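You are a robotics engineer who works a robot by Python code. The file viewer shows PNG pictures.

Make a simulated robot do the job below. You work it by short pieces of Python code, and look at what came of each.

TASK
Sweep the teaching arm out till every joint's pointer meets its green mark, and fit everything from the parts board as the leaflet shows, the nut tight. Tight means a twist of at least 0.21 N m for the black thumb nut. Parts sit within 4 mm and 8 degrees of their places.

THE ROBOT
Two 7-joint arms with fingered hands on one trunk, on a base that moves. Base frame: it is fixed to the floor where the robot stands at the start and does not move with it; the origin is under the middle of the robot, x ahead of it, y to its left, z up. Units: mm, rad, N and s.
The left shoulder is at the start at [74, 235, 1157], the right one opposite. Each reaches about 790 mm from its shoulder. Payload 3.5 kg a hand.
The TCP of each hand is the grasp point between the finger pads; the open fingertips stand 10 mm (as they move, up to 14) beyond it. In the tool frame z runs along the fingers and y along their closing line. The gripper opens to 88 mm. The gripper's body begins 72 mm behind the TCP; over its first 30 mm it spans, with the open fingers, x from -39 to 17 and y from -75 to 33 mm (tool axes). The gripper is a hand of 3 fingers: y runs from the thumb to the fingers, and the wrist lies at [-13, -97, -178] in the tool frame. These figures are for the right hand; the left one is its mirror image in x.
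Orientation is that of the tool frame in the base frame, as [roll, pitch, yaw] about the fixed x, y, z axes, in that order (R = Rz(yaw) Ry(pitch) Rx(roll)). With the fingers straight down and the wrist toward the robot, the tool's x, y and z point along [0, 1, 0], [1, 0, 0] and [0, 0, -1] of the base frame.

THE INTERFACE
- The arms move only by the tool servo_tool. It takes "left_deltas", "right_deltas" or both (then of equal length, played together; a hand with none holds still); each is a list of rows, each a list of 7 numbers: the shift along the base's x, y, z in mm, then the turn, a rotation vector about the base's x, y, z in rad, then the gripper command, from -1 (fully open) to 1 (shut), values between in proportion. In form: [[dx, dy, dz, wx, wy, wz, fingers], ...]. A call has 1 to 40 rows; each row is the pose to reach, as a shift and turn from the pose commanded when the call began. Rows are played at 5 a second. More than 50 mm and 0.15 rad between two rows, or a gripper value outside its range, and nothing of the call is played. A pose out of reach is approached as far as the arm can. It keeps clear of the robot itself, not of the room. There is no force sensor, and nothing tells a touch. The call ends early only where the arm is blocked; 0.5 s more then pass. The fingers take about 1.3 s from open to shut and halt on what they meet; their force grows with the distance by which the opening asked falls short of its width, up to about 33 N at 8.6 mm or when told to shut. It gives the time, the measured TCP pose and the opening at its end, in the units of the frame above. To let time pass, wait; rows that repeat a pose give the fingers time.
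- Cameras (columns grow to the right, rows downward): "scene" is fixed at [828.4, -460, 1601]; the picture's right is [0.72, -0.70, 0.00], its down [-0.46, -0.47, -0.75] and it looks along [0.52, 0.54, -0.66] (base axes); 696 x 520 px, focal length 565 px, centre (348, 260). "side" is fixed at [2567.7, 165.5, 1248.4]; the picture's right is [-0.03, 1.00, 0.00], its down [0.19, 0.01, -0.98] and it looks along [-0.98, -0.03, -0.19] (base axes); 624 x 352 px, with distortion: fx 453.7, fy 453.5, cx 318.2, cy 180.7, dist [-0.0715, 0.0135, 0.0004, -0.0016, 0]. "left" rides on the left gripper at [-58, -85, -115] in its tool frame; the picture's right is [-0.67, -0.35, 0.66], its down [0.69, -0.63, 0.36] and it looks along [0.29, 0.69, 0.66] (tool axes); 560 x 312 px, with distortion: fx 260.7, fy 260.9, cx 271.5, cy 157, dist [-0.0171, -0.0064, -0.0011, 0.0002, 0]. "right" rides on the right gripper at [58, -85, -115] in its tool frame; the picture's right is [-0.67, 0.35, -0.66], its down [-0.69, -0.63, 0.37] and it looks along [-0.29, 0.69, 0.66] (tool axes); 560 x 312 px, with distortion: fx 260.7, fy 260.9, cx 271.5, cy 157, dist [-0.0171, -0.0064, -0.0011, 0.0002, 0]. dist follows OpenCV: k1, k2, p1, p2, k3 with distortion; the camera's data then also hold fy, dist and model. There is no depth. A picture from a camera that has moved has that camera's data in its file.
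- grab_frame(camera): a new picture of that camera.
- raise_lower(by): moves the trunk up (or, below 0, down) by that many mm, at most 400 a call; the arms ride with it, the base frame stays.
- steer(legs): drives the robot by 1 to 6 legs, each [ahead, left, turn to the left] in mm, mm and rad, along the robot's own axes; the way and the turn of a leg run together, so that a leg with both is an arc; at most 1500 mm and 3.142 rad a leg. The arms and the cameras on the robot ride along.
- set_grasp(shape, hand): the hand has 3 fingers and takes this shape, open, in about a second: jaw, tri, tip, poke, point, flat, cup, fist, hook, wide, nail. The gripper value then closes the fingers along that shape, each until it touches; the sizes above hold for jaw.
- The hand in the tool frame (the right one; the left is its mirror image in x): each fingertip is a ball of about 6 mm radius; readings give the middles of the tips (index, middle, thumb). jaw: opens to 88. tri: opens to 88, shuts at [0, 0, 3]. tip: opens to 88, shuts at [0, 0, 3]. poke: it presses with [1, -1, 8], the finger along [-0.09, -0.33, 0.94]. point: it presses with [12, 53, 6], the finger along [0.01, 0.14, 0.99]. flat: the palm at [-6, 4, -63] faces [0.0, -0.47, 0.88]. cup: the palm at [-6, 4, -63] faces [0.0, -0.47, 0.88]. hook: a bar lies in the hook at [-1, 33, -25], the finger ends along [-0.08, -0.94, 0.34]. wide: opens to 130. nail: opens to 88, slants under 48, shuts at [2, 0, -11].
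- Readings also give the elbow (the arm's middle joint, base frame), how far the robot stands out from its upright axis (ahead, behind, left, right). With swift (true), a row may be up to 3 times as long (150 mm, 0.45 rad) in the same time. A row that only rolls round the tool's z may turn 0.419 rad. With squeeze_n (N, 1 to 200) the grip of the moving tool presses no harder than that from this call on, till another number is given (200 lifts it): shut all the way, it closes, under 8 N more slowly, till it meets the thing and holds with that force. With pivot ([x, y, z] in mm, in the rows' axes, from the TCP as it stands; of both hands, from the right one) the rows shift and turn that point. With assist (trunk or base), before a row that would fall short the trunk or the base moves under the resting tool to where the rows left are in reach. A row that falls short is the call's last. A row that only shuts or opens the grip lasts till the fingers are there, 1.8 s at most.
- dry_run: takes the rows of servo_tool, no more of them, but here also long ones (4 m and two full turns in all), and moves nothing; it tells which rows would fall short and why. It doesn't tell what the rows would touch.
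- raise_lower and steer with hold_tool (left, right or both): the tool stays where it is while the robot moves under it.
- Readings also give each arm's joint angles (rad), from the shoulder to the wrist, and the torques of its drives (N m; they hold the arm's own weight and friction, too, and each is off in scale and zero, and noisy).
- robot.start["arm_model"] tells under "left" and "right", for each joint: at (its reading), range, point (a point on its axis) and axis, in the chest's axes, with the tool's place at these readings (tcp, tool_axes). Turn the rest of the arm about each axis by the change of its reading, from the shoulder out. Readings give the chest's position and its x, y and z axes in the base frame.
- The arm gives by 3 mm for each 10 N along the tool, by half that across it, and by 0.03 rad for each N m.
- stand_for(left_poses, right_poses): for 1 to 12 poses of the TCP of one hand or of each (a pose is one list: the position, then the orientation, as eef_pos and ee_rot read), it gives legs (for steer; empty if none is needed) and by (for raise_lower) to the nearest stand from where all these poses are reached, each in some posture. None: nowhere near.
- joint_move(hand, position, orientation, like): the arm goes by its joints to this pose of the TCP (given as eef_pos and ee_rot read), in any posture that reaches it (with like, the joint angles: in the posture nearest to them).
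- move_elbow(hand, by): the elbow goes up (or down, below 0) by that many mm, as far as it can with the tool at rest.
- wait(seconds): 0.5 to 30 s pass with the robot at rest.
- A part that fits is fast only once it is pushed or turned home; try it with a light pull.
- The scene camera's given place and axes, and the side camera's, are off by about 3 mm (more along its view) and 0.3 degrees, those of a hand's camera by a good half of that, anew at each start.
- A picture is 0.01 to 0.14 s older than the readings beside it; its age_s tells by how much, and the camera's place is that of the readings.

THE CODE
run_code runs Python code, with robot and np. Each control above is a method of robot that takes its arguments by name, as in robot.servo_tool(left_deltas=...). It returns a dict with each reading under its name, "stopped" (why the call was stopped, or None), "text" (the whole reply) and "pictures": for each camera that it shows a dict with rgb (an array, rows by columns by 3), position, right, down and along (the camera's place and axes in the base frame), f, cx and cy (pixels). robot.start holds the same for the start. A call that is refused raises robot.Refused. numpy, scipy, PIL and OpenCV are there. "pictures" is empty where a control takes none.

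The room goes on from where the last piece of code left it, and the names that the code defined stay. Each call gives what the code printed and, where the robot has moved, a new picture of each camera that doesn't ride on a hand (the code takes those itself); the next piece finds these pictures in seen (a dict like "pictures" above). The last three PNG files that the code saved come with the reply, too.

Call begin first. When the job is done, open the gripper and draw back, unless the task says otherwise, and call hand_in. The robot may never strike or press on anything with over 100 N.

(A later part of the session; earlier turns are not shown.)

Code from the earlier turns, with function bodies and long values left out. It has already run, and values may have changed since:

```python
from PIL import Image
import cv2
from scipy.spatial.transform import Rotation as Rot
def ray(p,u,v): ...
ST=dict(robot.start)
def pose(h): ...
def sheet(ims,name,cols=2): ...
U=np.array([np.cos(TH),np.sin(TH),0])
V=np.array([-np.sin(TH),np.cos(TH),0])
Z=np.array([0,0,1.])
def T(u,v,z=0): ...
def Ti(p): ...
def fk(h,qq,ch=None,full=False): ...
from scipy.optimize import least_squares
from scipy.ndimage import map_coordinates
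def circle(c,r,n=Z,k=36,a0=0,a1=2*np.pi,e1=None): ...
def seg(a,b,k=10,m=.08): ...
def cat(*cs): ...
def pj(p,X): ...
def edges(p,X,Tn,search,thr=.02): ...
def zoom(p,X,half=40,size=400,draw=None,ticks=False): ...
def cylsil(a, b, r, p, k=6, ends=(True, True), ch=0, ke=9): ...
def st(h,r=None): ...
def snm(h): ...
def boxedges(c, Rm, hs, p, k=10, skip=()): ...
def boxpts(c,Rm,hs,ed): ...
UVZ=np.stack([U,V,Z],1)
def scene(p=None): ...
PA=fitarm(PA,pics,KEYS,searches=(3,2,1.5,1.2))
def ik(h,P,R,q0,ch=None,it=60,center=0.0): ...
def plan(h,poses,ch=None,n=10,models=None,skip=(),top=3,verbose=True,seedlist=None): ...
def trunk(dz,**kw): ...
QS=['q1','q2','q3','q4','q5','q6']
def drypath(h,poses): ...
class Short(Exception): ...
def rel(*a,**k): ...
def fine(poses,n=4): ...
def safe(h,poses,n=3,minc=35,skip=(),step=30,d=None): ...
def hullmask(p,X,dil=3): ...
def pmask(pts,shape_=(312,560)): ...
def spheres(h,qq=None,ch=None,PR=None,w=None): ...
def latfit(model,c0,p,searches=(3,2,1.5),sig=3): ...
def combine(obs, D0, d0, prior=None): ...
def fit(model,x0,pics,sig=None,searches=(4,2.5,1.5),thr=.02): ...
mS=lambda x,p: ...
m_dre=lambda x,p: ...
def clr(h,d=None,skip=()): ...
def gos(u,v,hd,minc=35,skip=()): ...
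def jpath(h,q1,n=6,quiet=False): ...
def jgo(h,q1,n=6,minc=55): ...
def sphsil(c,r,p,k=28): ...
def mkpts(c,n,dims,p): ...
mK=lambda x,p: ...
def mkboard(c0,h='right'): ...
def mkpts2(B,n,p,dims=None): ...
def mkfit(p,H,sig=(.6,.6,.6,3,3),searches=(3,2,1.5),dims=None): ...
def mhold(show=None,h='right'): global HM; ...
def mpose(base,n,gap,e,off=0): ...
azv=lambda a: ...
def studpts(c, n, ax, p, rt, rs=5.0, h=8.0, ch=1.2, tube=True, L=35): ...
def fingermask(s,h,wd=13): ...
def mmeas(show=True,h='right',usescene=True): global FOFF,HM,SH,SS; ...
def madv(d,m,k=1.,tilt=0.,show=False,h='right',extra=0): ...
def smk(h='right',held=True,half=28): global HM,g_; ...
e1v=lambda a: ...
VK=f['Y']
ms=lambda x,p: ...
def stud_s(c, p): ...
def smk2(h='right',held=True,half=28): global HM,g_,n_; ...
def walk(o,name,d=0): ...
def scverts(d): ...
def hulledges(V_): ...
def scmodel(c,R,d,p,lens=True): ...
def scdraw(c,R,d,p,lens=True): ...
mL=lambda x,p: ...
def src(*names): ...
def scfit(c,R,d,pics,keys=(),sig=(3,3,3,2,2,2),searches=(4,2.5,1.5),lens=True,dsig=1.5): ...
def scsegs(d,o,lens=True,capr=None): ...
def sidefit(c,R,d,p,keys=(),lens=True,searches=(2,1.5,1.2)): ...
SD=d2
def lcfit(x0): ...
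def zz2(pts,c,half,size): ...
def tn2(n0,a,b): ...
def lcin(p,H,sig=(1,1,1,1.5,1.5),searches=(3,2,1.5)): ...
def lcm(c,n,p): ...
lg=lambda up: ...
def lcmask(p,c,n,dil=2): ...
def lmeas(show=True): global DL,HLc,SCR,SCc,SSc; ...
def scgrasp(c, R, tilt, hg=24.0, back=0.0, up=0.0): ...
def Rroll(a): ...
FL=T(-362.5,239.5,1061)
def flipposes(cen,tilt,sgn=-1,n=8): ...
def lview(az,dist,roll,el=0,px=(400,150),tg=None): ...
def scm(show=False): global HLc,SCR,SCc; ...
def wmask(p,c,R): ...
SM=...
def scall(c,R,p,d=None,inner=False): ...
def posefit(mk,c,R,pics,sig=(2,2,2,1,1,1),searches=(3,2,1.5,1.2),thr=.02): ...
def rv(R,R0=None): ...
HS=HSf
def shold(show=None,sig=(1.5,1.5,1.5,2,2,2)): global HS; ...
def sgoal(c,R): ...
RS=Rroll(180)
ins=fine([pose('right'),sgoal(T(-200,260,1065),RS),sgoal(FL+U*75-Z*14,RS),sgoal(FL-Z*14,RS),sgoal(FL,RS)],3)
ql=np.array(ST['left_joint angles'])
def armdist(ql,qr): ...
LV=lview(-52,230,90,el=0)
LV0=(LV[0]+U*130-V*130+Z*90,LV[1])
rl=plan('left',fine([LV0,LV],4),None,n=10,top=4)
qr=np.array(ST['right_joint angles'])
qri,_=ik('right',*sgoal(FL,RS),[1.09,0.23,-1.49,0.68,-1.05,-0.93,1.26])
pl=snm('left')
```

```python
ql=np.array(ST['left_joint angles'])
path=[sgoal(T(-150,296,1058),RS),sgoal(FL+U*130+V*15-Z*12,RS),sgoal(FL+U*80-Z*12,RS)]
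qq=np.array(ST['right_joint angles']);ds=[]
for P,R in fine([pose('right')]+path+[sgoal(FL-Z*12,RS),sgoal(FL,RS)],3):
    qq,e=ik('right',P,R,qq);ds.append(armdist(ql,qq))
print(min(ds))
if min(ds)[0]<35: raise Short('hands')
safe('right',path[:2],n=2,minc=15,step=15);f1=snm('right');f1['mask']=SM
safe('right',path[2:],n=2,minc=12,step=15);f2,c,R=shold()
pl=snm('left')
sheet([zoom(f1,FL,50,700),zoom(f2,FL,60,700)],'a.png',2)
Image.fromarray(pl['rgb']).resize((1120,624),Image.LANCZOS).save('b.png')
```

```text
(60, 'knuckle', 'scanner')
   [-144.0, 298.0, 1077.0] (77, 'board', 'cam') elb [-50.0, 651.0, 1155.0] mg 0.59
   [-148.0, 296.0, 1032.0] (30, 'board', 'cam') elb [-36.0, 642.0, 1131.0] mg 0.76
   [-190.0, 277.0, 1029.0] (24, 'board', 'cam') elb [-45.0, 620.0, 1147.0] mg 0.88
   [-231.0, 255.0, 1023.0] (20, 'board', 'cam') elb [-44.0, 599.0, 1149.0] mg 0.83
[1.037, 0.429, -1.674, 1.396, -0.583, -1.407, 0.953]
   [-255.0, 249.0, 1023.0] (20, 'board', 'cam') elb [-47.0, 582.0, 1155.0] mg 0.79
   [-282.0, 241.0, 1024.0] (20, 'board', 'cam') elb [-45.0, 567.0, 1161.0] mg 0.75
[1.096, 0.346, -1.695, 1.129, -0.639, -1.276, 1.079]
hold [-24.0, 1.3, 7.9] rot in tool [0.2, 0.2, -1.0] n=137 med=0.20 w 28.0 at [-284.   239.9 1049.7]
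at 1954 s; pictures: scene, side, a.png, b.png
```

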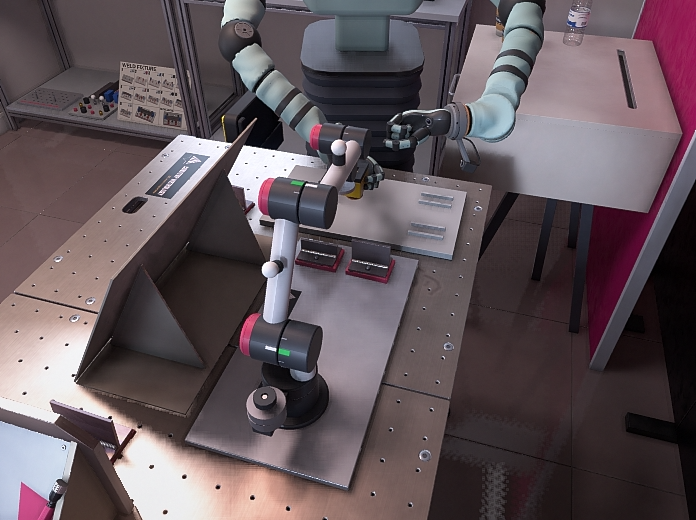

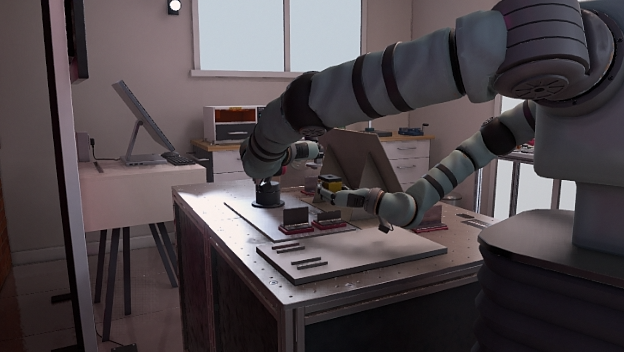

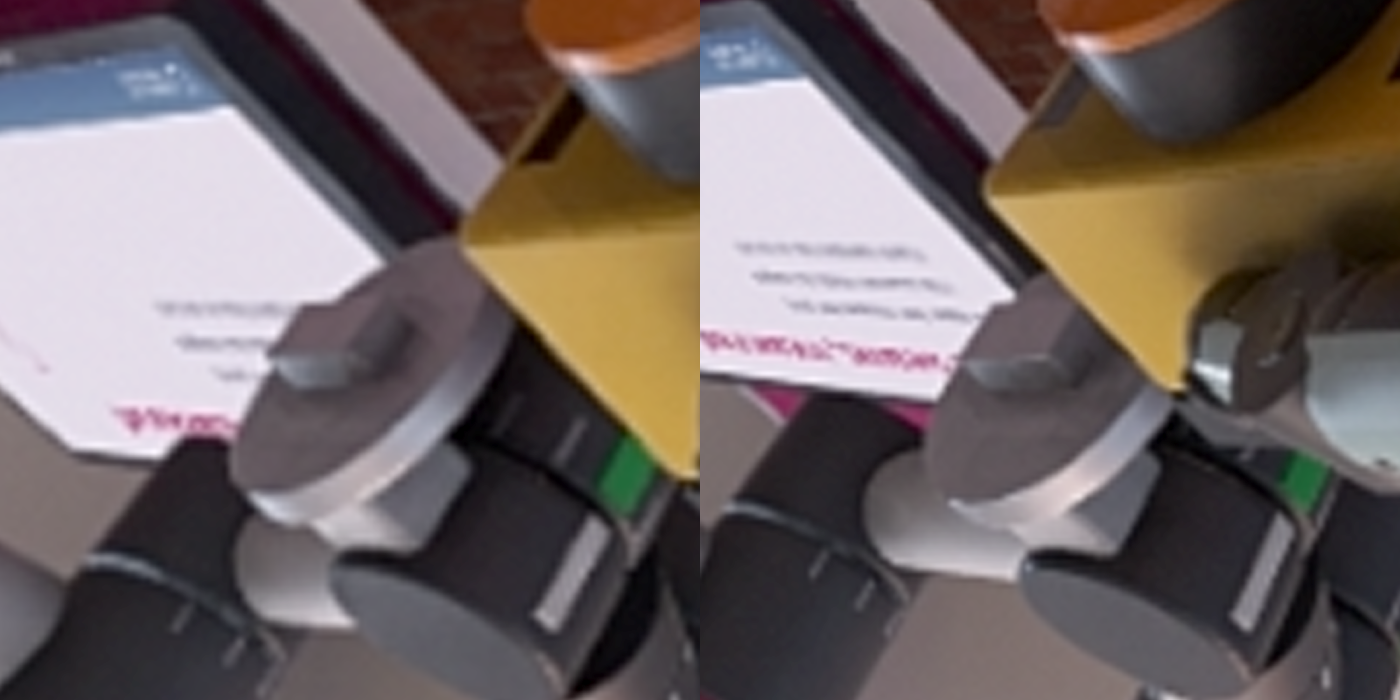

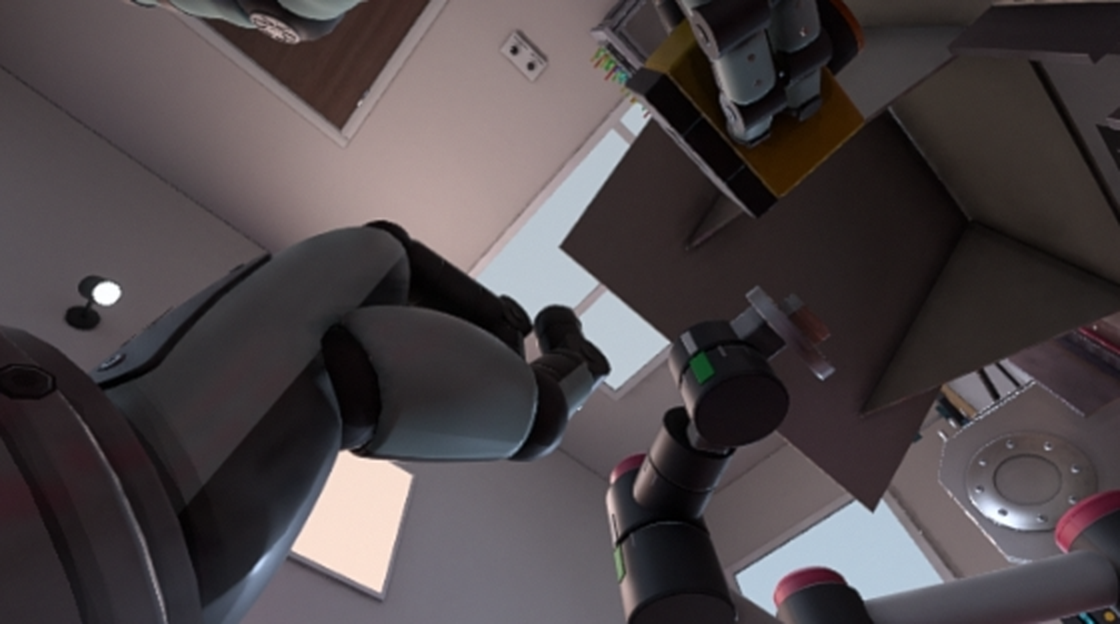

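```python
FD=dict(r=22.,t=5.5,ba=9.5,bb=4.8,bh=6.)
def flmodel(c,R,d,p,boss=True):
    hs=lambda d:np.array([d['ba'],d['bb'],d['bh']/2]);o=R.T@(p['position']-c)
    ed=[e for e in boxedges(c-R[:,2]*d['bh']/2,R,hs(d),p,k=8) if not(e[0]!=2 and e[2]>0)] if boss else []
    def raw(c,R,d):
        n=R[:,2];w=p['position']-c;w=w-n*(w@n);al=np.arccos(d['r']/np.linalg.norm(w))
        out=[cylsil(c,c+n*d['t'],d['r'],p,k=3,ke=20)]
        if o[2]<-20: out.append(circle(c,d['r'],n,20,-al+.15,al,w))
        return out
    X=cat(*raw(c,R,d))[0];keep=np.ones(len(X),bool)
    if o[2]<-20:
        cs8=np.array([[sx*d['ba'],sy*d['bb'],sz] for sx in(1,-1) for sy in(1,-1) for sz in(0,-d['bh'])])@R.T+c;m=hullmask(p,cs8,1);uv=pj(p,X).round().astype(int);keep=~m[np.clip(uv[:,1],0,m.shape[0]-1),np.clip(uv[:,0],0,m.shape[1]-1)]
    def f(c,R,dd=None):
        dd=dd or d;X,Tn=cat(*raw(c,R,dd));out=[(X[keep],Tn[keep])]
        if ed: out.append(boxpts(c-R[:,2]*dd['bh']/2,R,hs(dd),ed))
        return cat(*out)
    return f
def genfit(mk,c,R,d,pics,keys=(),sig=(3,3,3,1,1,1),searches=(4,2.5,1.5,1.2),dsig=1.,thr=.015,offs=0):
    y=np.r_[np.zeros(6),[d[k] for k in keys],np.zeros(2*len(pics) if offs else 0)];y0=y.copy();sg=np.array(list(sig)+[dsig]*len(keys)+[offs]*(len(y)-6-len(keys)),float)
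    def dec(y):
        dd=dict(d);dd.update(zip(keys,y[6:]));return c+UVZ@y[:3],Rot.from_rotvec(UVZ@y[3:6]/30).as_matrix()@R,dd
    def shp(y,i):
        cc,RR,dd=dec(y)
        if offs: k=6+len(keys)+2*i;cc=cc+np.array(pics[i]['right'])*y[k]+np.array(pics[i]['down'])*y[k+1]
        return cc,RR,dd
    for se in searches:
        fs=[mk(*shp(y,i),p) for i,p in enumerate(pics)];E=[edges(p,*f(*shp(y,i))[:2],se,thr) for i,(p,f) in enumerate(zip(pics,fs))]
        def res(y): return np.concatenate([(((pj(p,f(*shp(y,i))[0])-e)*n).sum(1))[ok] for i,(p,f,(e,n,ok)) in enumerate(zip(pics,fs,E))])
        def res2(y):
            r=res(y);return np.r_[np.sign(r)*.6*np.sqrt(np.log1p((r/.6)**2)),.5*(y-y0)/sg]
        y=least_squares(res2,y,x_scale=np.minimum(sg,1)).x
    r=res(y);fit.info='n=%d med=%.2f'%(len(r),np.median(abs(r)));genfit.draw=[f(*shp(y,i))[0] for i,f in enumerate(fs)];genfit.y=y;return dec(y)
def withsc(p):
    q=dict(p);c,R=p['P']+p['R']@HS[0],p['R']@HS[1];X=np.r_[scverts(SD),[[sx*28,sy*19,0] for sx in(1,-1) for sy in(1,-1)]]@R.T+c
    q['mask']=SM|hullmask(p,X,2)|lcmask(p,c+R[:,2]*42,R[:,2],2);return q
g1,g2=withsc(f1),withsc(f2)
print([pj(p,FL)[0].round(1) for p in (f1,f2,pl)])
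# start from the flange's centre as read in the pictures
A_=[];b_=[]
for p,uv in ((f1,zz2([(368,368)],pj(f1,FL)[0],50,700)[0]),(f2,zz2([(350,375)],pj(f2,FL)[0],60,700)[0]),(pl,(398.5,163.5))):
    o,d_=ray(p,*uv);M=np.eye(3)-np.outer(d_,d_);A_.append(M);b_.append(M@o)
c0=np.linalg.lstsq(np.vstack(A_),np.concatenate(b_),rcond=None)[0];print(Ti(c0))
FLc,FLR,FD=genfit(flmodel,c0,UVZ,FD,[g1,g2,pl],('r','t','ba','bb','bh'),sig=(3,3,3,1.5,1.5,1.5),offs=1.5)
print(Ti(FLc),rv(FLR),{k:round(float(v),1) for k,v in FD.items()},fit.info,genfit.y[-6:].round(1))
sheet([zoom(p,FLc,40,600,X) for p,X in zip((f1,f2,pl),genfit.draw)],'a.png',3)
```

```text
[array([175.7, 230.3]), array([202.7, 241.8]), array([397.4, 155.9])]
[-367.2  238.5 1066. ]
[-366.9  237.  1065.5] [-0.2, 1.6, 1.6] {'r': 22.1, 't': 6.1, 'ba': 9.8, 'bb': 5.1, 'bh': 8.0} n=191 med=0.21 [-0.1  0.5 -0.6  1.  -0.1 -1.3]
at 1954 s; pictures: a.png
```

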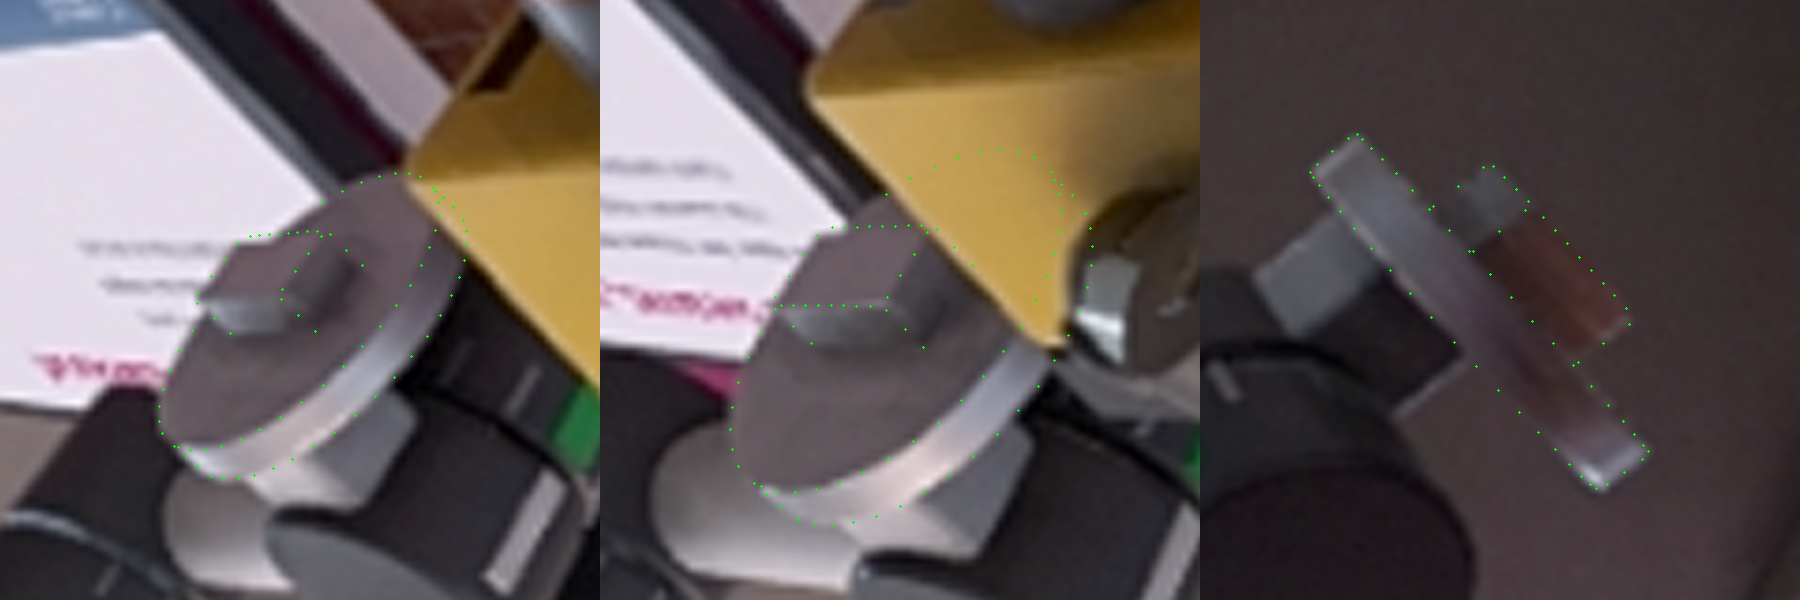

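```python
FD.update(r=22.,t=6.,ba=10.,bb=5.,bh=8.)
RS=FLR@np.diag([1.,-1,-1]);NF=FLR[:,2]
shold()
path=[sgoal(FLc+U*45-NF*15,RS),sgoal(FLc-NF*14.5,RS)]
print(drypath('right',path))
safe('right',path[:1],n=2,minc=12,step=10);f3,c,R=shold();pl3=snm('left')
print('top of the scanner under the flange by',((FLc-c)@NF).round(1))
if (FLc-c)@NF<12: raise Short('too high')
safe('right',path[1:],n=3,minc=12,step=8);f4,c,R=shold();pl=snm('left');s=scene()
sheet([zoom(f3,FLc,70,800),zoom(f4,FLc,70,800),zoom(pl,FLc-Z*20,80,800),zoom(s,FLc-Z*10,36,800)],'a.png',2)
```

```text
hold [-24.0, 1.3, 7.8] rot in tool [0.2, 0.1, -1.0] n=138 med=0.21 w 28.0 at [-283.9  240.  1049.7]
every row is in reach
   [-302.0, 240.0, 1024.0] (20, 'board', 'cam') elb [-44.0, 561.0, 1163.0] mg 0.72
   [-323.0, 238.0, 1026.0] (19, 'board', 'cam') elb [-44.0, 545.0, 1162.0] mg 0.68
[1.127, 0.281, -1.731, 0.878, -0.777, -1.169, 1.269]
hold [-23.6, 0.7, 8.0] rot in tool [0.5, 0.3, 0.1] n=135 med=0.22 w 28.0 at [-324.   236.9 1051.3]
top of the scanner under the flange by 13.0
   [-336.0, 237.0, 1026.0] (20, 'board', 'cam') elb [-38.0, 533.0, 1161.0] mg 0.65
   [-354.0, 238.0, 1025.0] (19, 'fl', 'tip') elb [-27.0, 522.0, 1161.0] mg 0.59
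   [-365.0, 238.0, 1024.0] (18, 'fl', 'tip') elb [-25.0, 508.0, 1156.0] mg 0.46
[1.145, 0.145, -1.791, 0.499, -0.906, -1.038, 1.51]
hold [-23.8, 0.9, 7.8] rot in tool [0.3, 0.1, -0.2] n=137 med=0.20 w 28.0 at [-366.5  238.8 1050.7]
at 1959 s; pictures: scene, side, a.png
```

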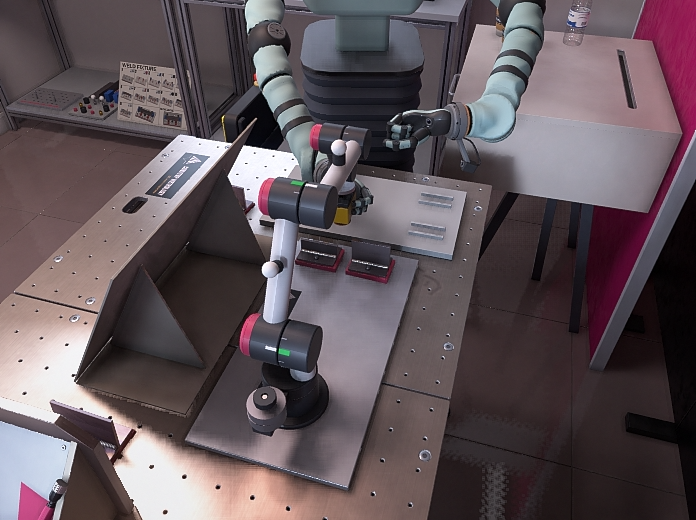

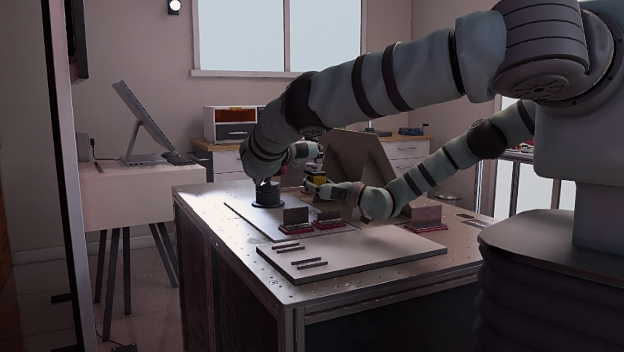

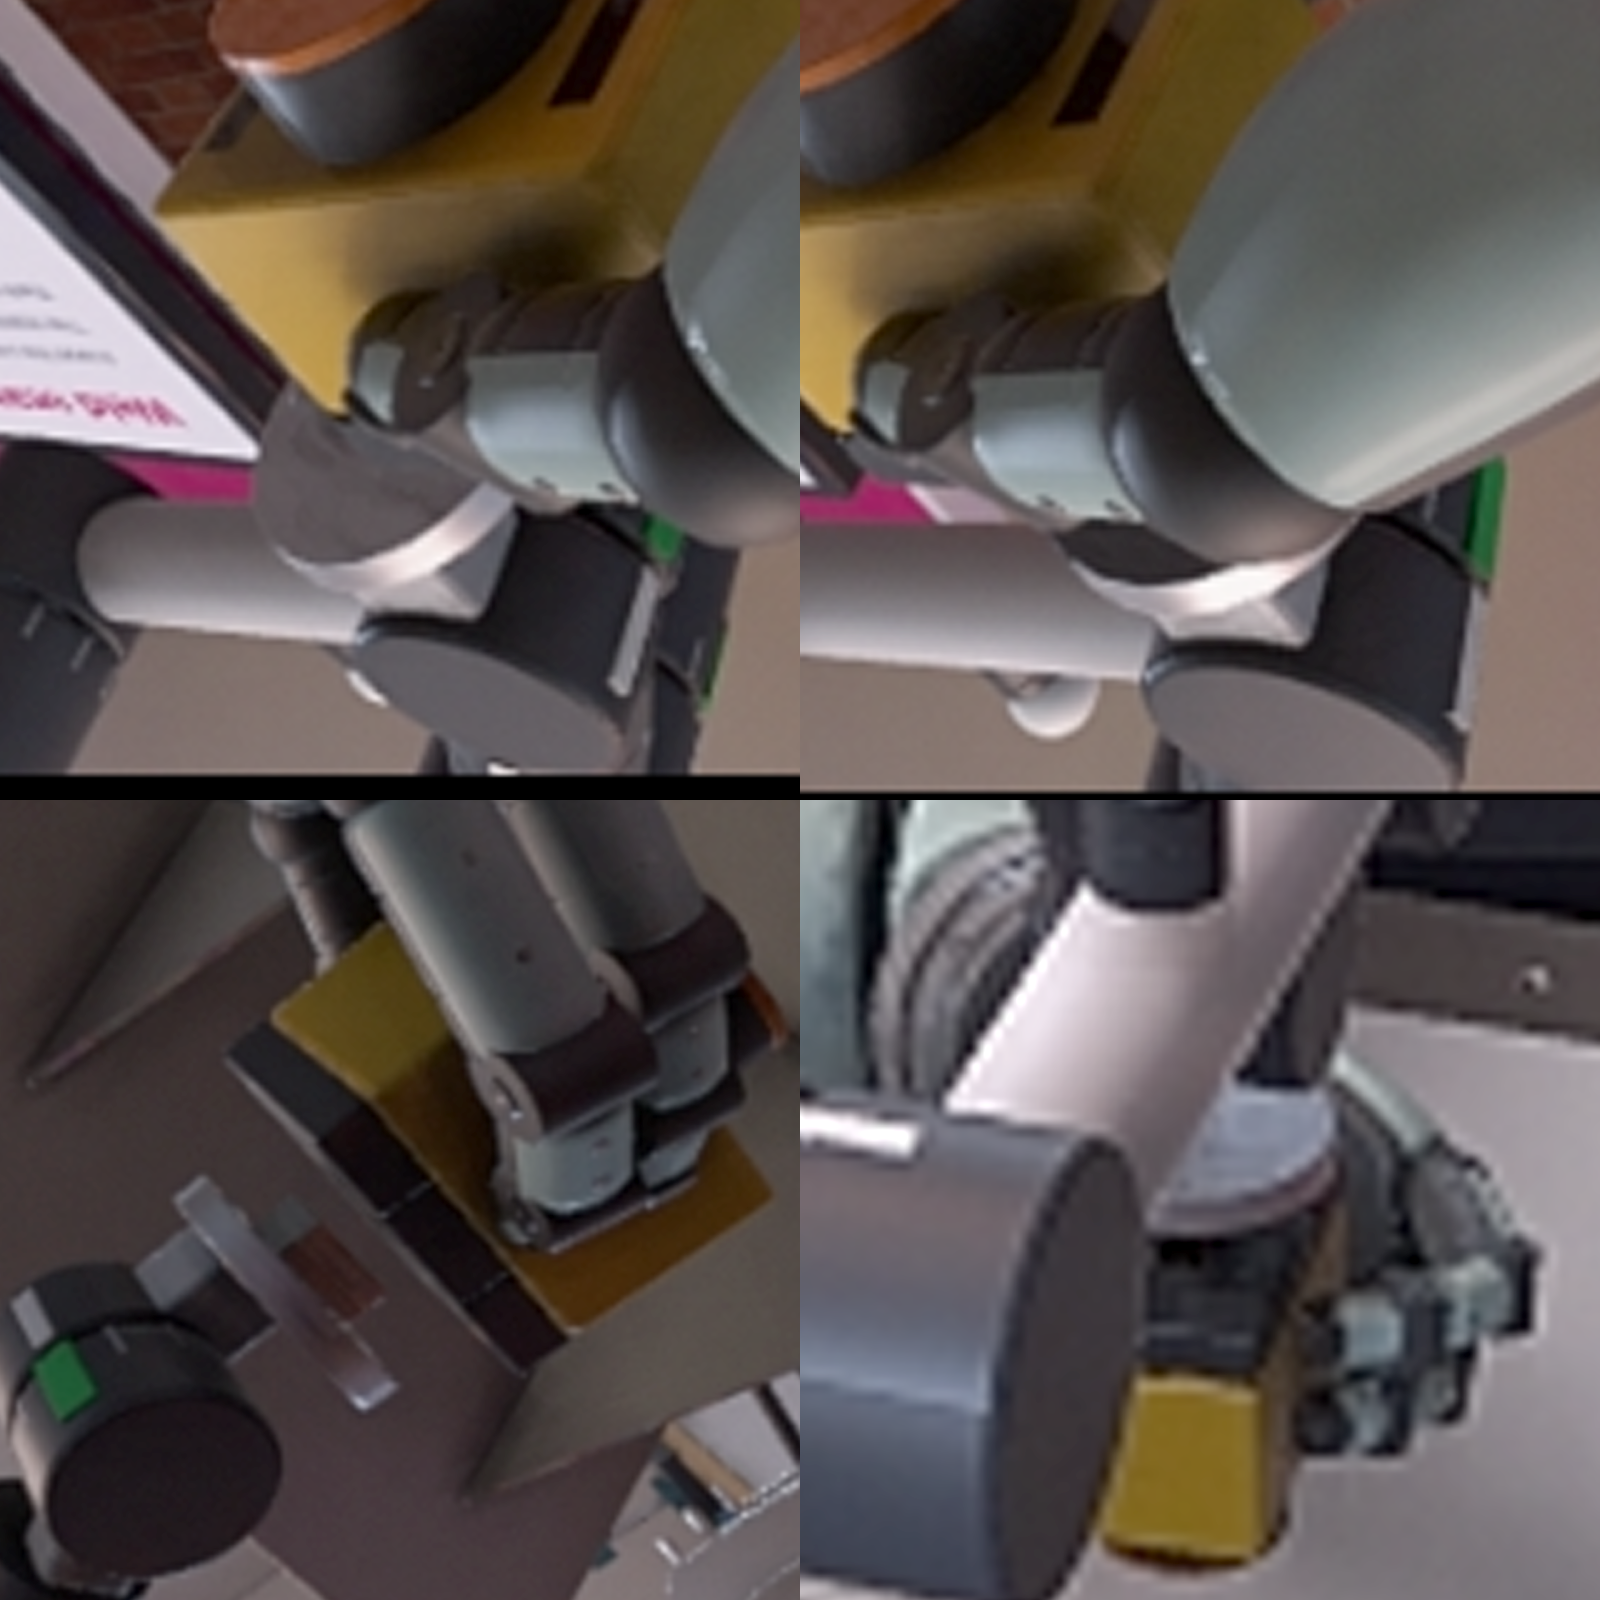

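```python
lpx=pj(pl,FLc-Z*20)[0]
def fmaskL(p):
    # the right hand's fingers as the left camera sees them; follows the scanner
    sh=pj(p,SLc)[0]-lref
    return pmask(zz2([(255,0),(270,80),(320,180),(385,120),(470,265),(490,320),(490,435),(540,462),(705,400),(705,335),(750,300),(800,250),(800,0)],lpx,80,800)+sh)
def scL(c,R,d,p):
    f0=scmodel(c,R,d,p,False)
    def f(c,R,dd=None):
        dd=dd or d;return cat(f0(c,R,dd),seg(c+R@[dd['A'],dd['B'],0],c+R@[dd['A'],dd['B'],dd['hb']],3,.2))
    return f
SLc=c.copy();lref=pj(pl,SLc)[0]
q=dict(pl);q['mask']=fmaskL(pl)
cL,RL,dL=genfit(scL,c,R,SD,[q],(),sig=(3,3,3,.5,.5,.5),searches=(5,3,2,1.5,1.2),thr=.012);print(Ti(cL),rv(RL,R),fit.info);X1=genfit.draw[0]
cL2,RL2,dL2=genfit(scL,cL,RL,SD,[q],('A','B','hb','H'),sig=(3,3,3,2,2,2),searches=(2,1.5,1.2),thr=.012,dsig=.5);print(Ti(cL2),rv(RL2,R),{k:round(float(dL2[k]),1) for k in ('A','B','hb','H')},fit.info)
fL,fRL,_=genfit(flmodel,FLc,FLR,FD,[pl],(),sig=(2,2,2,.1,.1,.1),searches=(3,2,1.5,1.2),thr=.012);print(Ti(fL),fit.info);X2=genfit.draw[0]
g4=withsc(f4);g4['mask']=g4['mask']&~pmask(zz2([(250,525),(320,528),(345,548),(400,566),(460,570),(520,552),(555,520),(580,560),(560,700),(250,700)],pj(f4,FLc)[0],70,800))
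RMfree=pmask(zz2([(250,530),(320,533),(345,553),(400,571),(460,575),(520,557),(555,525),(580,560),(560,700),(250,700)],pj(f4,FLc)[0],70,800));g4['mask']=~RMfree
fR,_,_=genfit(flmodel,FLc,FLR,FD,[g4],(),sig=(2,2,2,.05,.05,.05),searches=(4,2.5,1.5,1.2));print(Ti(fR),fit.info);X3=genfit.draw[0]
zoom.gamma=.7
sheet([zoom(pl,FLc-Z*20,62,900,np.r_[X1,X2]),zoom(f4,FLc,60,900,X3)],'a.png',2)
zoom.gamma=1
```

```text
[-368.5  242.9 1048.7] [-1.7, -0.3, 1.4] n=63 med=0.21
[-368.9  243.4 1048.6] [-1.7, -0.2, 1.8] {'A': 27.7, 'B': 19.3, 'hb': 7.8, 'H': 41.1} n=63 med=0.14
[-365.7  236.2 1064.5] n=64 med=0.26
[-366.6  237.2 1065.7] n=22 med=0.21
at 1959 s; pictures: a.png
```

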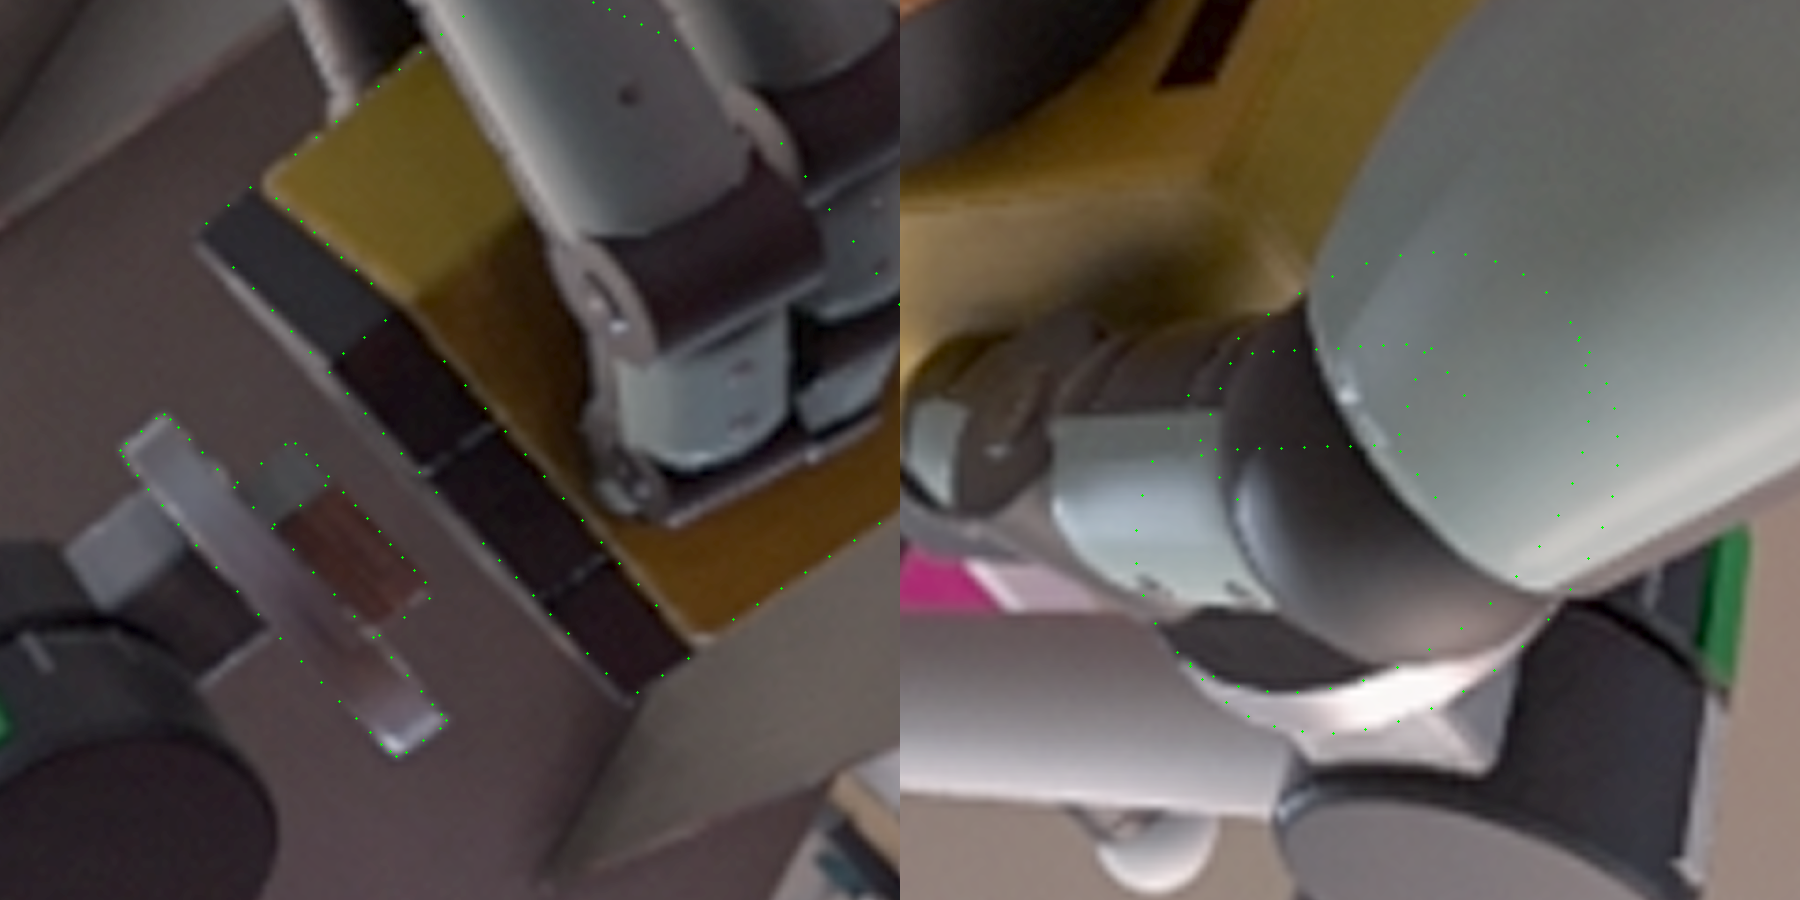

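```python
def pl_avg(n=3):
    ps=[snm('left') for k in range(n)];q=dict(ps[-1]);q['rgb']=np.mean([p['rgb'] for p in ps],0).round().astype('u1');q.pop('lg',None);return q
SD['ns']=10.5
def scL(c,R,d,p):
    # left camera looks at the +x and +y faces
    def f(c,R,dd=None):
        dd=dd or d;a,b,A,B,hb,H=[dd[k] for k in ('a','b','A','B','hb','H')];k_=1.
        S=[((A,-B,0),(A,B,0),8),((-A,B,0),(A,B,0),12),((a,-b+2,hb),(a,b-2,hb),8),((-a+2,b,hb),(a-2,b,hb),12),((A,B,0),(A,B,hb),4),((A,-B,0),(A,-B,hb),4),((-A,B,0),(-A,B,hb),4),
           ((a,-b+k_,hb+1),(a,-b+k_,H-1),12),((-a+k_,b,hb+1),(-a+k_,b,H-1),12),((-a+2,b,H-1),(a-2,b,H-1),12)]
        return cat(*[seg(c+R@np.array(P_,float),c+R@np.array(Q_,float),k,.15) for P_,Q_,k in S])
    return f
print((R.T@(pl['position']-c)).round())
pl=pl_avg();q=dict(pl);q['mask']=fmaskL(pl)
cL,RL,dL=genfit(scL,c,R,SD,[q],(),sig=(3,3,3,.3,.3,.3),searches=(4,2.5,1.5,1.2),thr=.012);print(Ti(cL),rv(RL,R),fit.info);X1=genfit.draw[0]
cL2,RL2,dL2=genfit(scL,cL,RL,SD,[q],('A','B','hb','H'),sig=(3,3,3,2,2,2),searches=(2,1.5,1.2),thr=.012,dsig=.5);print(Ti(cL2),rv(RL2,R),{k:round(float(dL2[k]),1) for k in ('A','B','hb','H')},fit.info)
# seams along the long side
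xs=np.arange(-20,20,.1);g=pl['rgb'].astype('f4').sum(2);pr=np.mean([map_coordinates(g,pj(pl,cL2+np.c_[xs,np.full(len(xs),19.2),np.full(len(xs),z_)]@RL2.T)[:,::-1].T,order=3) for z_ in (2,3,4,5,6)],0)
print('seams',xs[xs<0][pr[xs<0].argmax()].round(1),xs[(xs>0)][pr[xs>0].argmax()].round(1))
fL,fRL,_=genfit(flmodel,FLc,FLR,FD,[pl],(),sig=(2,2,2,.1,.1,.1),searches=(3,2,1.5,1.2),thr=.012);print(Ti(fL),fit.info);X2=genfit.draw[0]
fL2,fRL2,_=genfit(flmodel,fL,FLR,FD,[pl],(),sig=(2,2,2,2,2,2),searches=(2,1.5,1.2),thr=.012);print(Ti(fL2),rv(fRL2),fit.info)
d,res,sg=combine([(f4,fR,c,.25),(pl,fL,cL,.25)],fR,c-fR);print('d in flange axes',(d@FLR).round(2),res.round(1),sg.round(2),'right only',((c-fR)@FLR).round(1),'left only',((cL-fL)@FLR).round(1))
zoom.gamma=.7
sheet([zoom(pl,FLc-Z*20,62,1000,np.r_[X1,X2])],'a.png',1)
zoom.gamma=1
```

```text
[142. 184.  -7.]
[-367.   241.6 1049.3] [-0.4, 0.3, 0.7] n=69 med=0.11
[-367.8  242.3 1049.3] [-0.5, 0.3, 1.6] {'A': 27.4, 'B': 19.2, 'hb': 8.1, 'H': 41.6} n=69 med=0.12
seams -10.7 10.5
[-365.7  236.4 1064.5] n=64 med=0.29
[-365.1  235.8 1064.4] [-0.1, 1.2, -0.8] n=64 med=0.26
d in flange axes [  1.3   2.2 -15.2] [-0.1 -1.4 -0.9  1. ] [0.2 0.2 0.2] right only [  0.7   1.6 -14.9] left only [ -0.7   5.3 -15.1]
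at 1959 s; pictures: a.png
```

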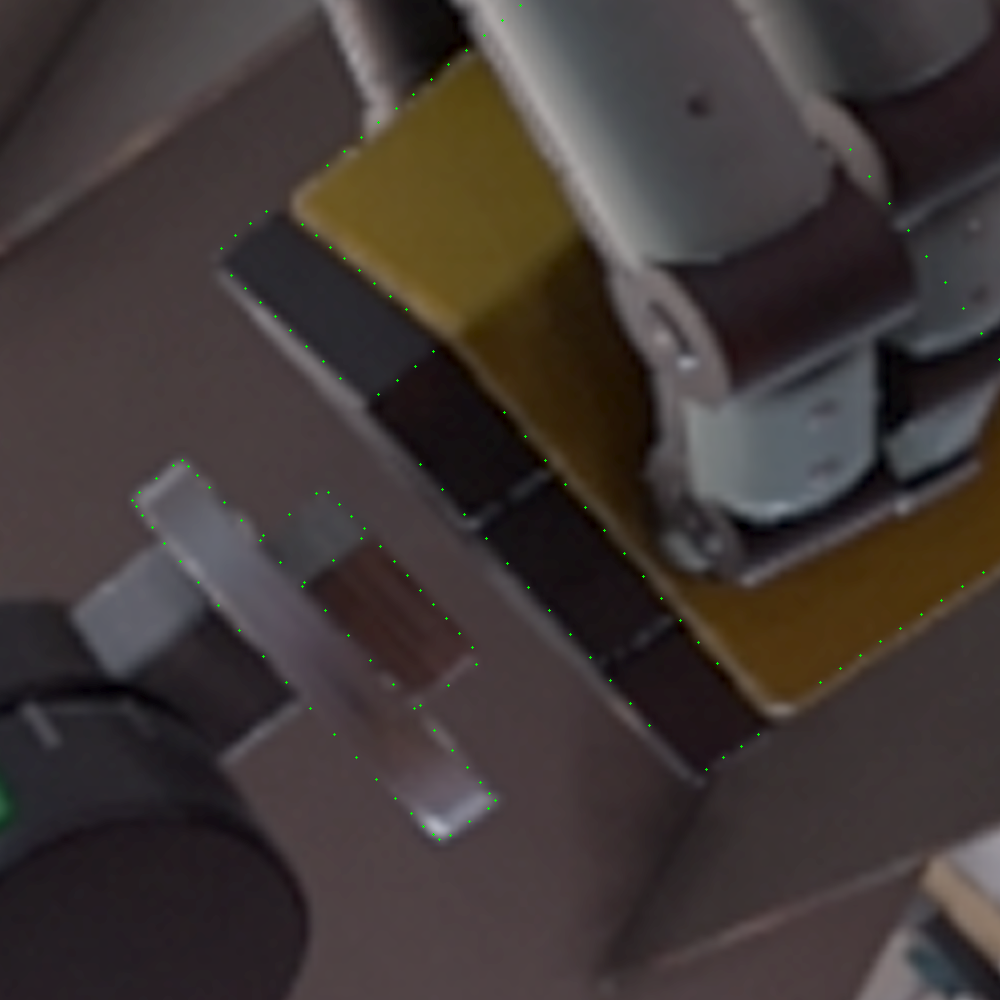

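```python
print('VK yaw',np.degrees(np.arctan2(-VK@U,VK@V)).round(1),{k:round(PA[k],1) for k in QS})
FLR=Rot.from_rotvec(UVZ@np.radians([-.15,1.35,.6])).as_matrix()@UVZ;NF=FLR[:,2];RS=FLR@np.diag([1.,-1,-1])
FRp,FLp,SLc,SLR=fR.copy(),fL.copy(),cL.copy(),RL.copy();fref=pj(f4,fR)[0];DS=d.copy()
def scmeas(show=True,freefl=False):
    global FRp,FLp,SLc,SLR,DS,HS
    p=snm('right');p['mask']=SM;c,R=posefit(scall,p['P']+p['R']@HS[0],p['R']@HS[1],[p],sig=(1.5,1.5,1.5,2,2,2));HS=(p['R'].T@(c-p['P']),p['R'].T@R);i1=fit.info
    g=dict(p);g['mask']=~(cv2.dilate(RMfree.astype('u1'),np.ones((3,3),'u1'))>0)|SM2
    FRp,_,_=genfit(flmodel,FRp,FLR,FD,[g],(),sig=(1,1,1,.02,.02,.02),searches=(4,2.5,1.5,1.2));i2=fit.info;X3=genfit.draw[0]
    l=pl_avg();SLc=SLc+((c-FRp)-scmeas.last if hasattr(scmeas,'last') else 0);scmeas.last=c-FRp
    q=dict(l);q['mask']=fmaskL(l)
    SLc,SLR,_=genfit(scL,SLc,R,SD,[q],(),sig=(2,2,2,.3,.3,.3),searches=(4,2.5,1.5,1.2),thr=.012);i3=fit.info;X1=genfit.draw[0]
    q=dict(l);q['mask']=hullmask(l,np.r_[scverts(SD),[[sx*28,sy*19,0] for sx in(1,-1) for sy in(1,-1)]]@SLR.T+SLc,2)
    FLp,fRL,_=genfit(flmodel,FLp,FLR,FD,[q],(),sig=(1,1,1,.1,.1,.1),searches=(2.5,1.5,1.2),thr=.012);i4=fit.info;X2=genfit.draw[0]
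    d,res,sg=combine([(p,FRp,c,.3),(l,FLp,SLc,.25)],FRp,c-FRp);DS=d
    print('d',(d@FLR).round(2).tolist(),'res',res.round(1).tolist(),'R',((c-FRp)@FLR).round(1).tolist(),'L',((SLc-FLp)@FLR).round(1).tolist(),'rot',rv(R,RS),rv(SLR,RS),'flL',Ti(FLp),'HS',HS[0].round(1).tolist(),i1,i2,i3,i4,'w',ST['right_grip_width'])
    if show:
        zoom.gamma=.7;sheet([zoom(l,FLc-Z*12,55,850,np.r_[X1,X2]),zoom(p,FRp,70,850,np.r_[X3,scall(c,R,p)(c,R)[0]])],'a.png',2);zoom.gamma=1
    return dict(d=d,c=c,R=R,p=p,l=l)
SM2=pmask(zz2([(150,480),(250,520),(320,524),(345,545),(400,563),(460,567),(520,549),(555,517),(700,420),(700,100),(150,100)],pj(f4,FLc)[0],70,800))
RMfree=pmask(zz2([(200,500),(320,533),(345,553),(400,571),(460,575),(520,557),(555,525),(620,520),(620,720),(200,720)],pj(f4,FLc)[0],70,800))
def sadv(dz,m,k=1.,w=(0,0,0),show=False):
    off=m['d']-NF*(m['d']@NF);w=UVZ@np.radians(w);P,R=pose('right');v=NF*dz-off*k+np.cross(w,P-m['c'])
    rel('right',v,w,tf=False,n=max(2,int(abs(dz)/2)+1),quiet=True);return scmeas(show)
m=scmeas(False)
m=sadv(3.5,m,1,w=(.2,-.4,-1.3),show=True)
```

```text
VK yaw 0.4 {'q1': 0.4, 'q2': 31.8, 'q3': 59.4, 'q4': 59.5, 'q5': 0, 'q6': 30}
d [1.15, 2.25, -15.19] res [-0.1, -1.6, -0.9, 1.0] R [0.4, 1.5, -14.9] L [-1.3, 5.7, -15.1] rot [-0.7, -0.1, 1.2] [-1.1, 0.3, 2.0] flL [-365.5  236.1 1064.4] HS [-23.8, 1.0, 8.0] n=136 med=0.23 n=23 med=0.21 n=75 med=0.11 n=63 med=0.26 w 28.0
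d [-0.41, -0.1, -11.46] res [-0.0, -1.4, -0.8, 0.9] R [-1.6, -1.2, -10.7] L [-2.8, 3.2, -11.4] rot [-0.5, -0.3, -0.0] [-1.1, 0.2, 0.6] flL [-365.4  236.  1064.4] HS [-23.7, 1.0, 8.0] n=137 med=0.25 n=22 med=0.23 n=71 med=0.11 n=65 med=0.27 w 28.1
at 1960 s; pictures: scene, side, a.png
```

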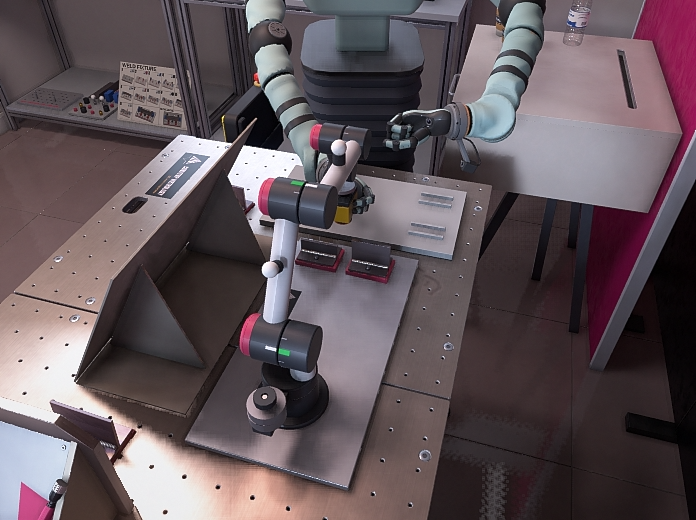

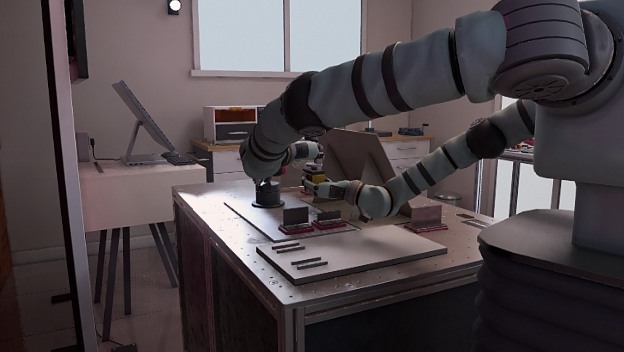

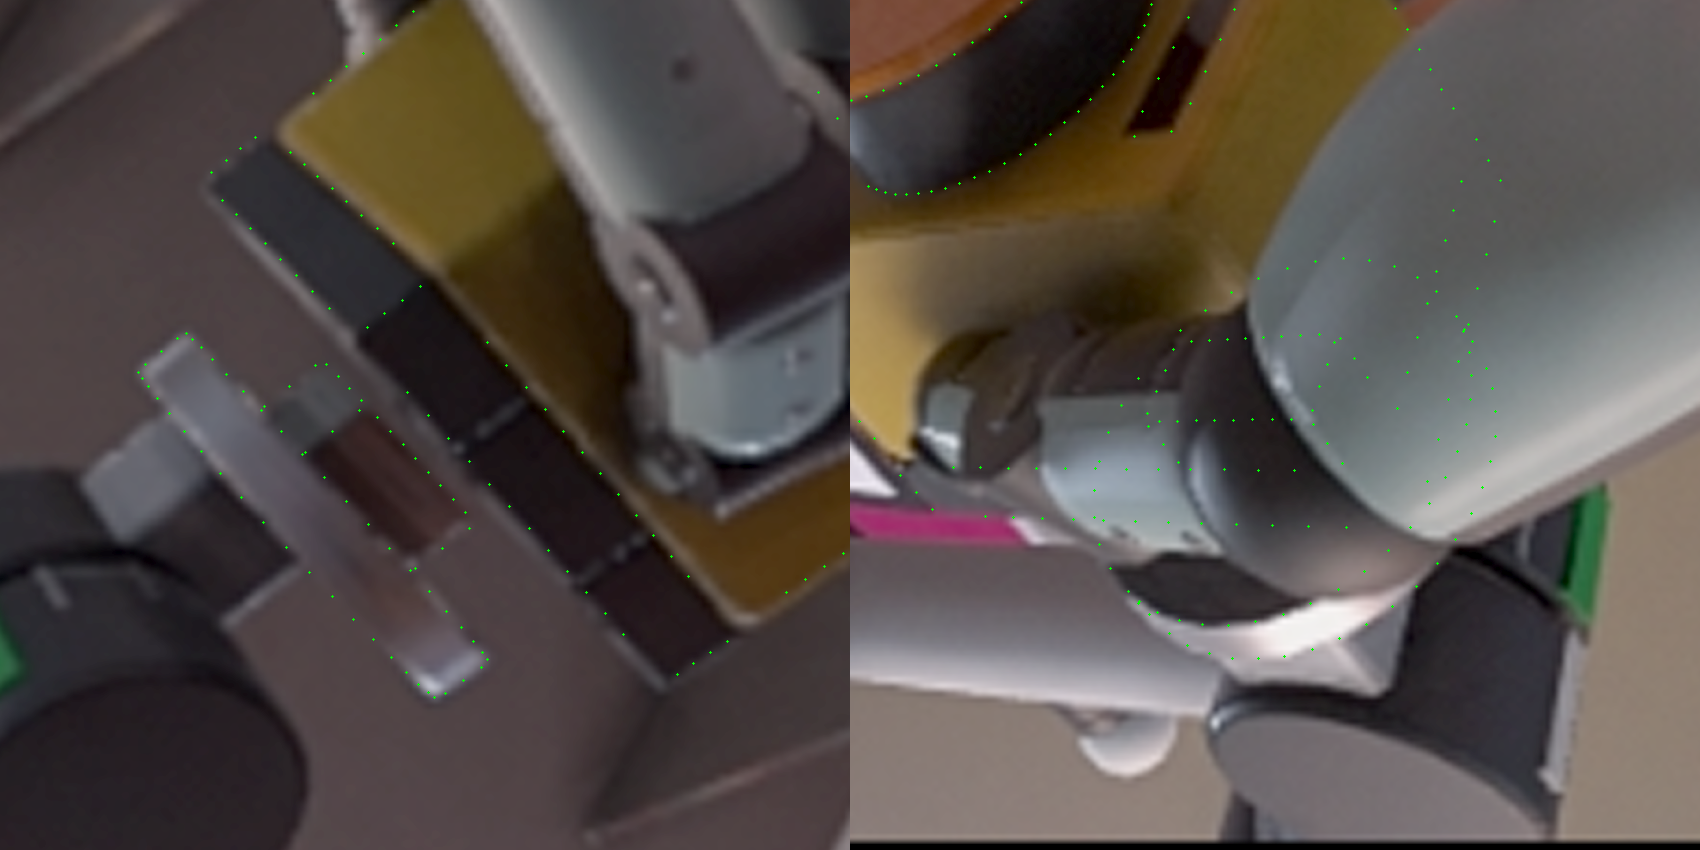

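```python
s=scene();spx2=pj(s,FLc-Z*10)[0]
def scS(c,R,d,p):
    def f(c,R,dd=None):
        a,b,A,B,hb,H=[d[k] for k in ('a','b','A','B','hb','H')]
        S=[((-a,-b+2,hb),(-a,b-2,hb),14),((-a,-b+2,H-1),(-a,b-2,H-1),14),((-a+.3,b-.3,hb+1),(-a+.3,b-.3,H-1),14),((-a+2,b,hb),(a-2,b,hb),12),((-a+2,b,H-1),(a-30,b,H-1),6)]
        return cat(*[seg(c+R@np.array(P_,float),c+R@np.array(Q_,float),k,.12) for P_,Q_,k in S])
    return f
def flS(c,R,d,p):
    def f(c,R,dd=None):
        n=R[:,2];w=p['position']-c;w=w-n*(w@n)
        return cat(circle(c+n*6,22,n,24,-.1,1.9,w),circle(c,22,n,18,-.1,1.45,w))
    return f
q=dict(s);q['mask']=~pmask(zz2([(400,300),(560,280),(560,480),(520,780),(320,780),(350,560),(360,400)],spx2,36,800),s['rgb'].shape[:2])
fS,_=latfit(lambda c_,p_:flS(c_,FLR,FD,p_)(c_,FLR),FLc,q,searches=(3,2,1.5,1.2));i1=fit.info
cS,_=latfit(lambda c_,p_:scS(c_,m['R'],SD,p_)(c_,m['R']),fS+m['d'],q,searches=(2,1.5,1.2));print(((cS-fS-m['d'])@FLR).round(2),i1,fit.info)
sheet([zoom(s,spx2,30,850,np.r_[flS(fS,FLR,FD,s)(fS,FLR)[0],scS(cS,m['R'],SD,s)(cS,m['R'])[0]]),zoom(s,spx2,30,850)],'a.png',2)
```

```text
[ 0.8 -1.4  0.5] n=42 med=0.17 n=48 med=0.26
at 1960 s; pictures: a.png
```

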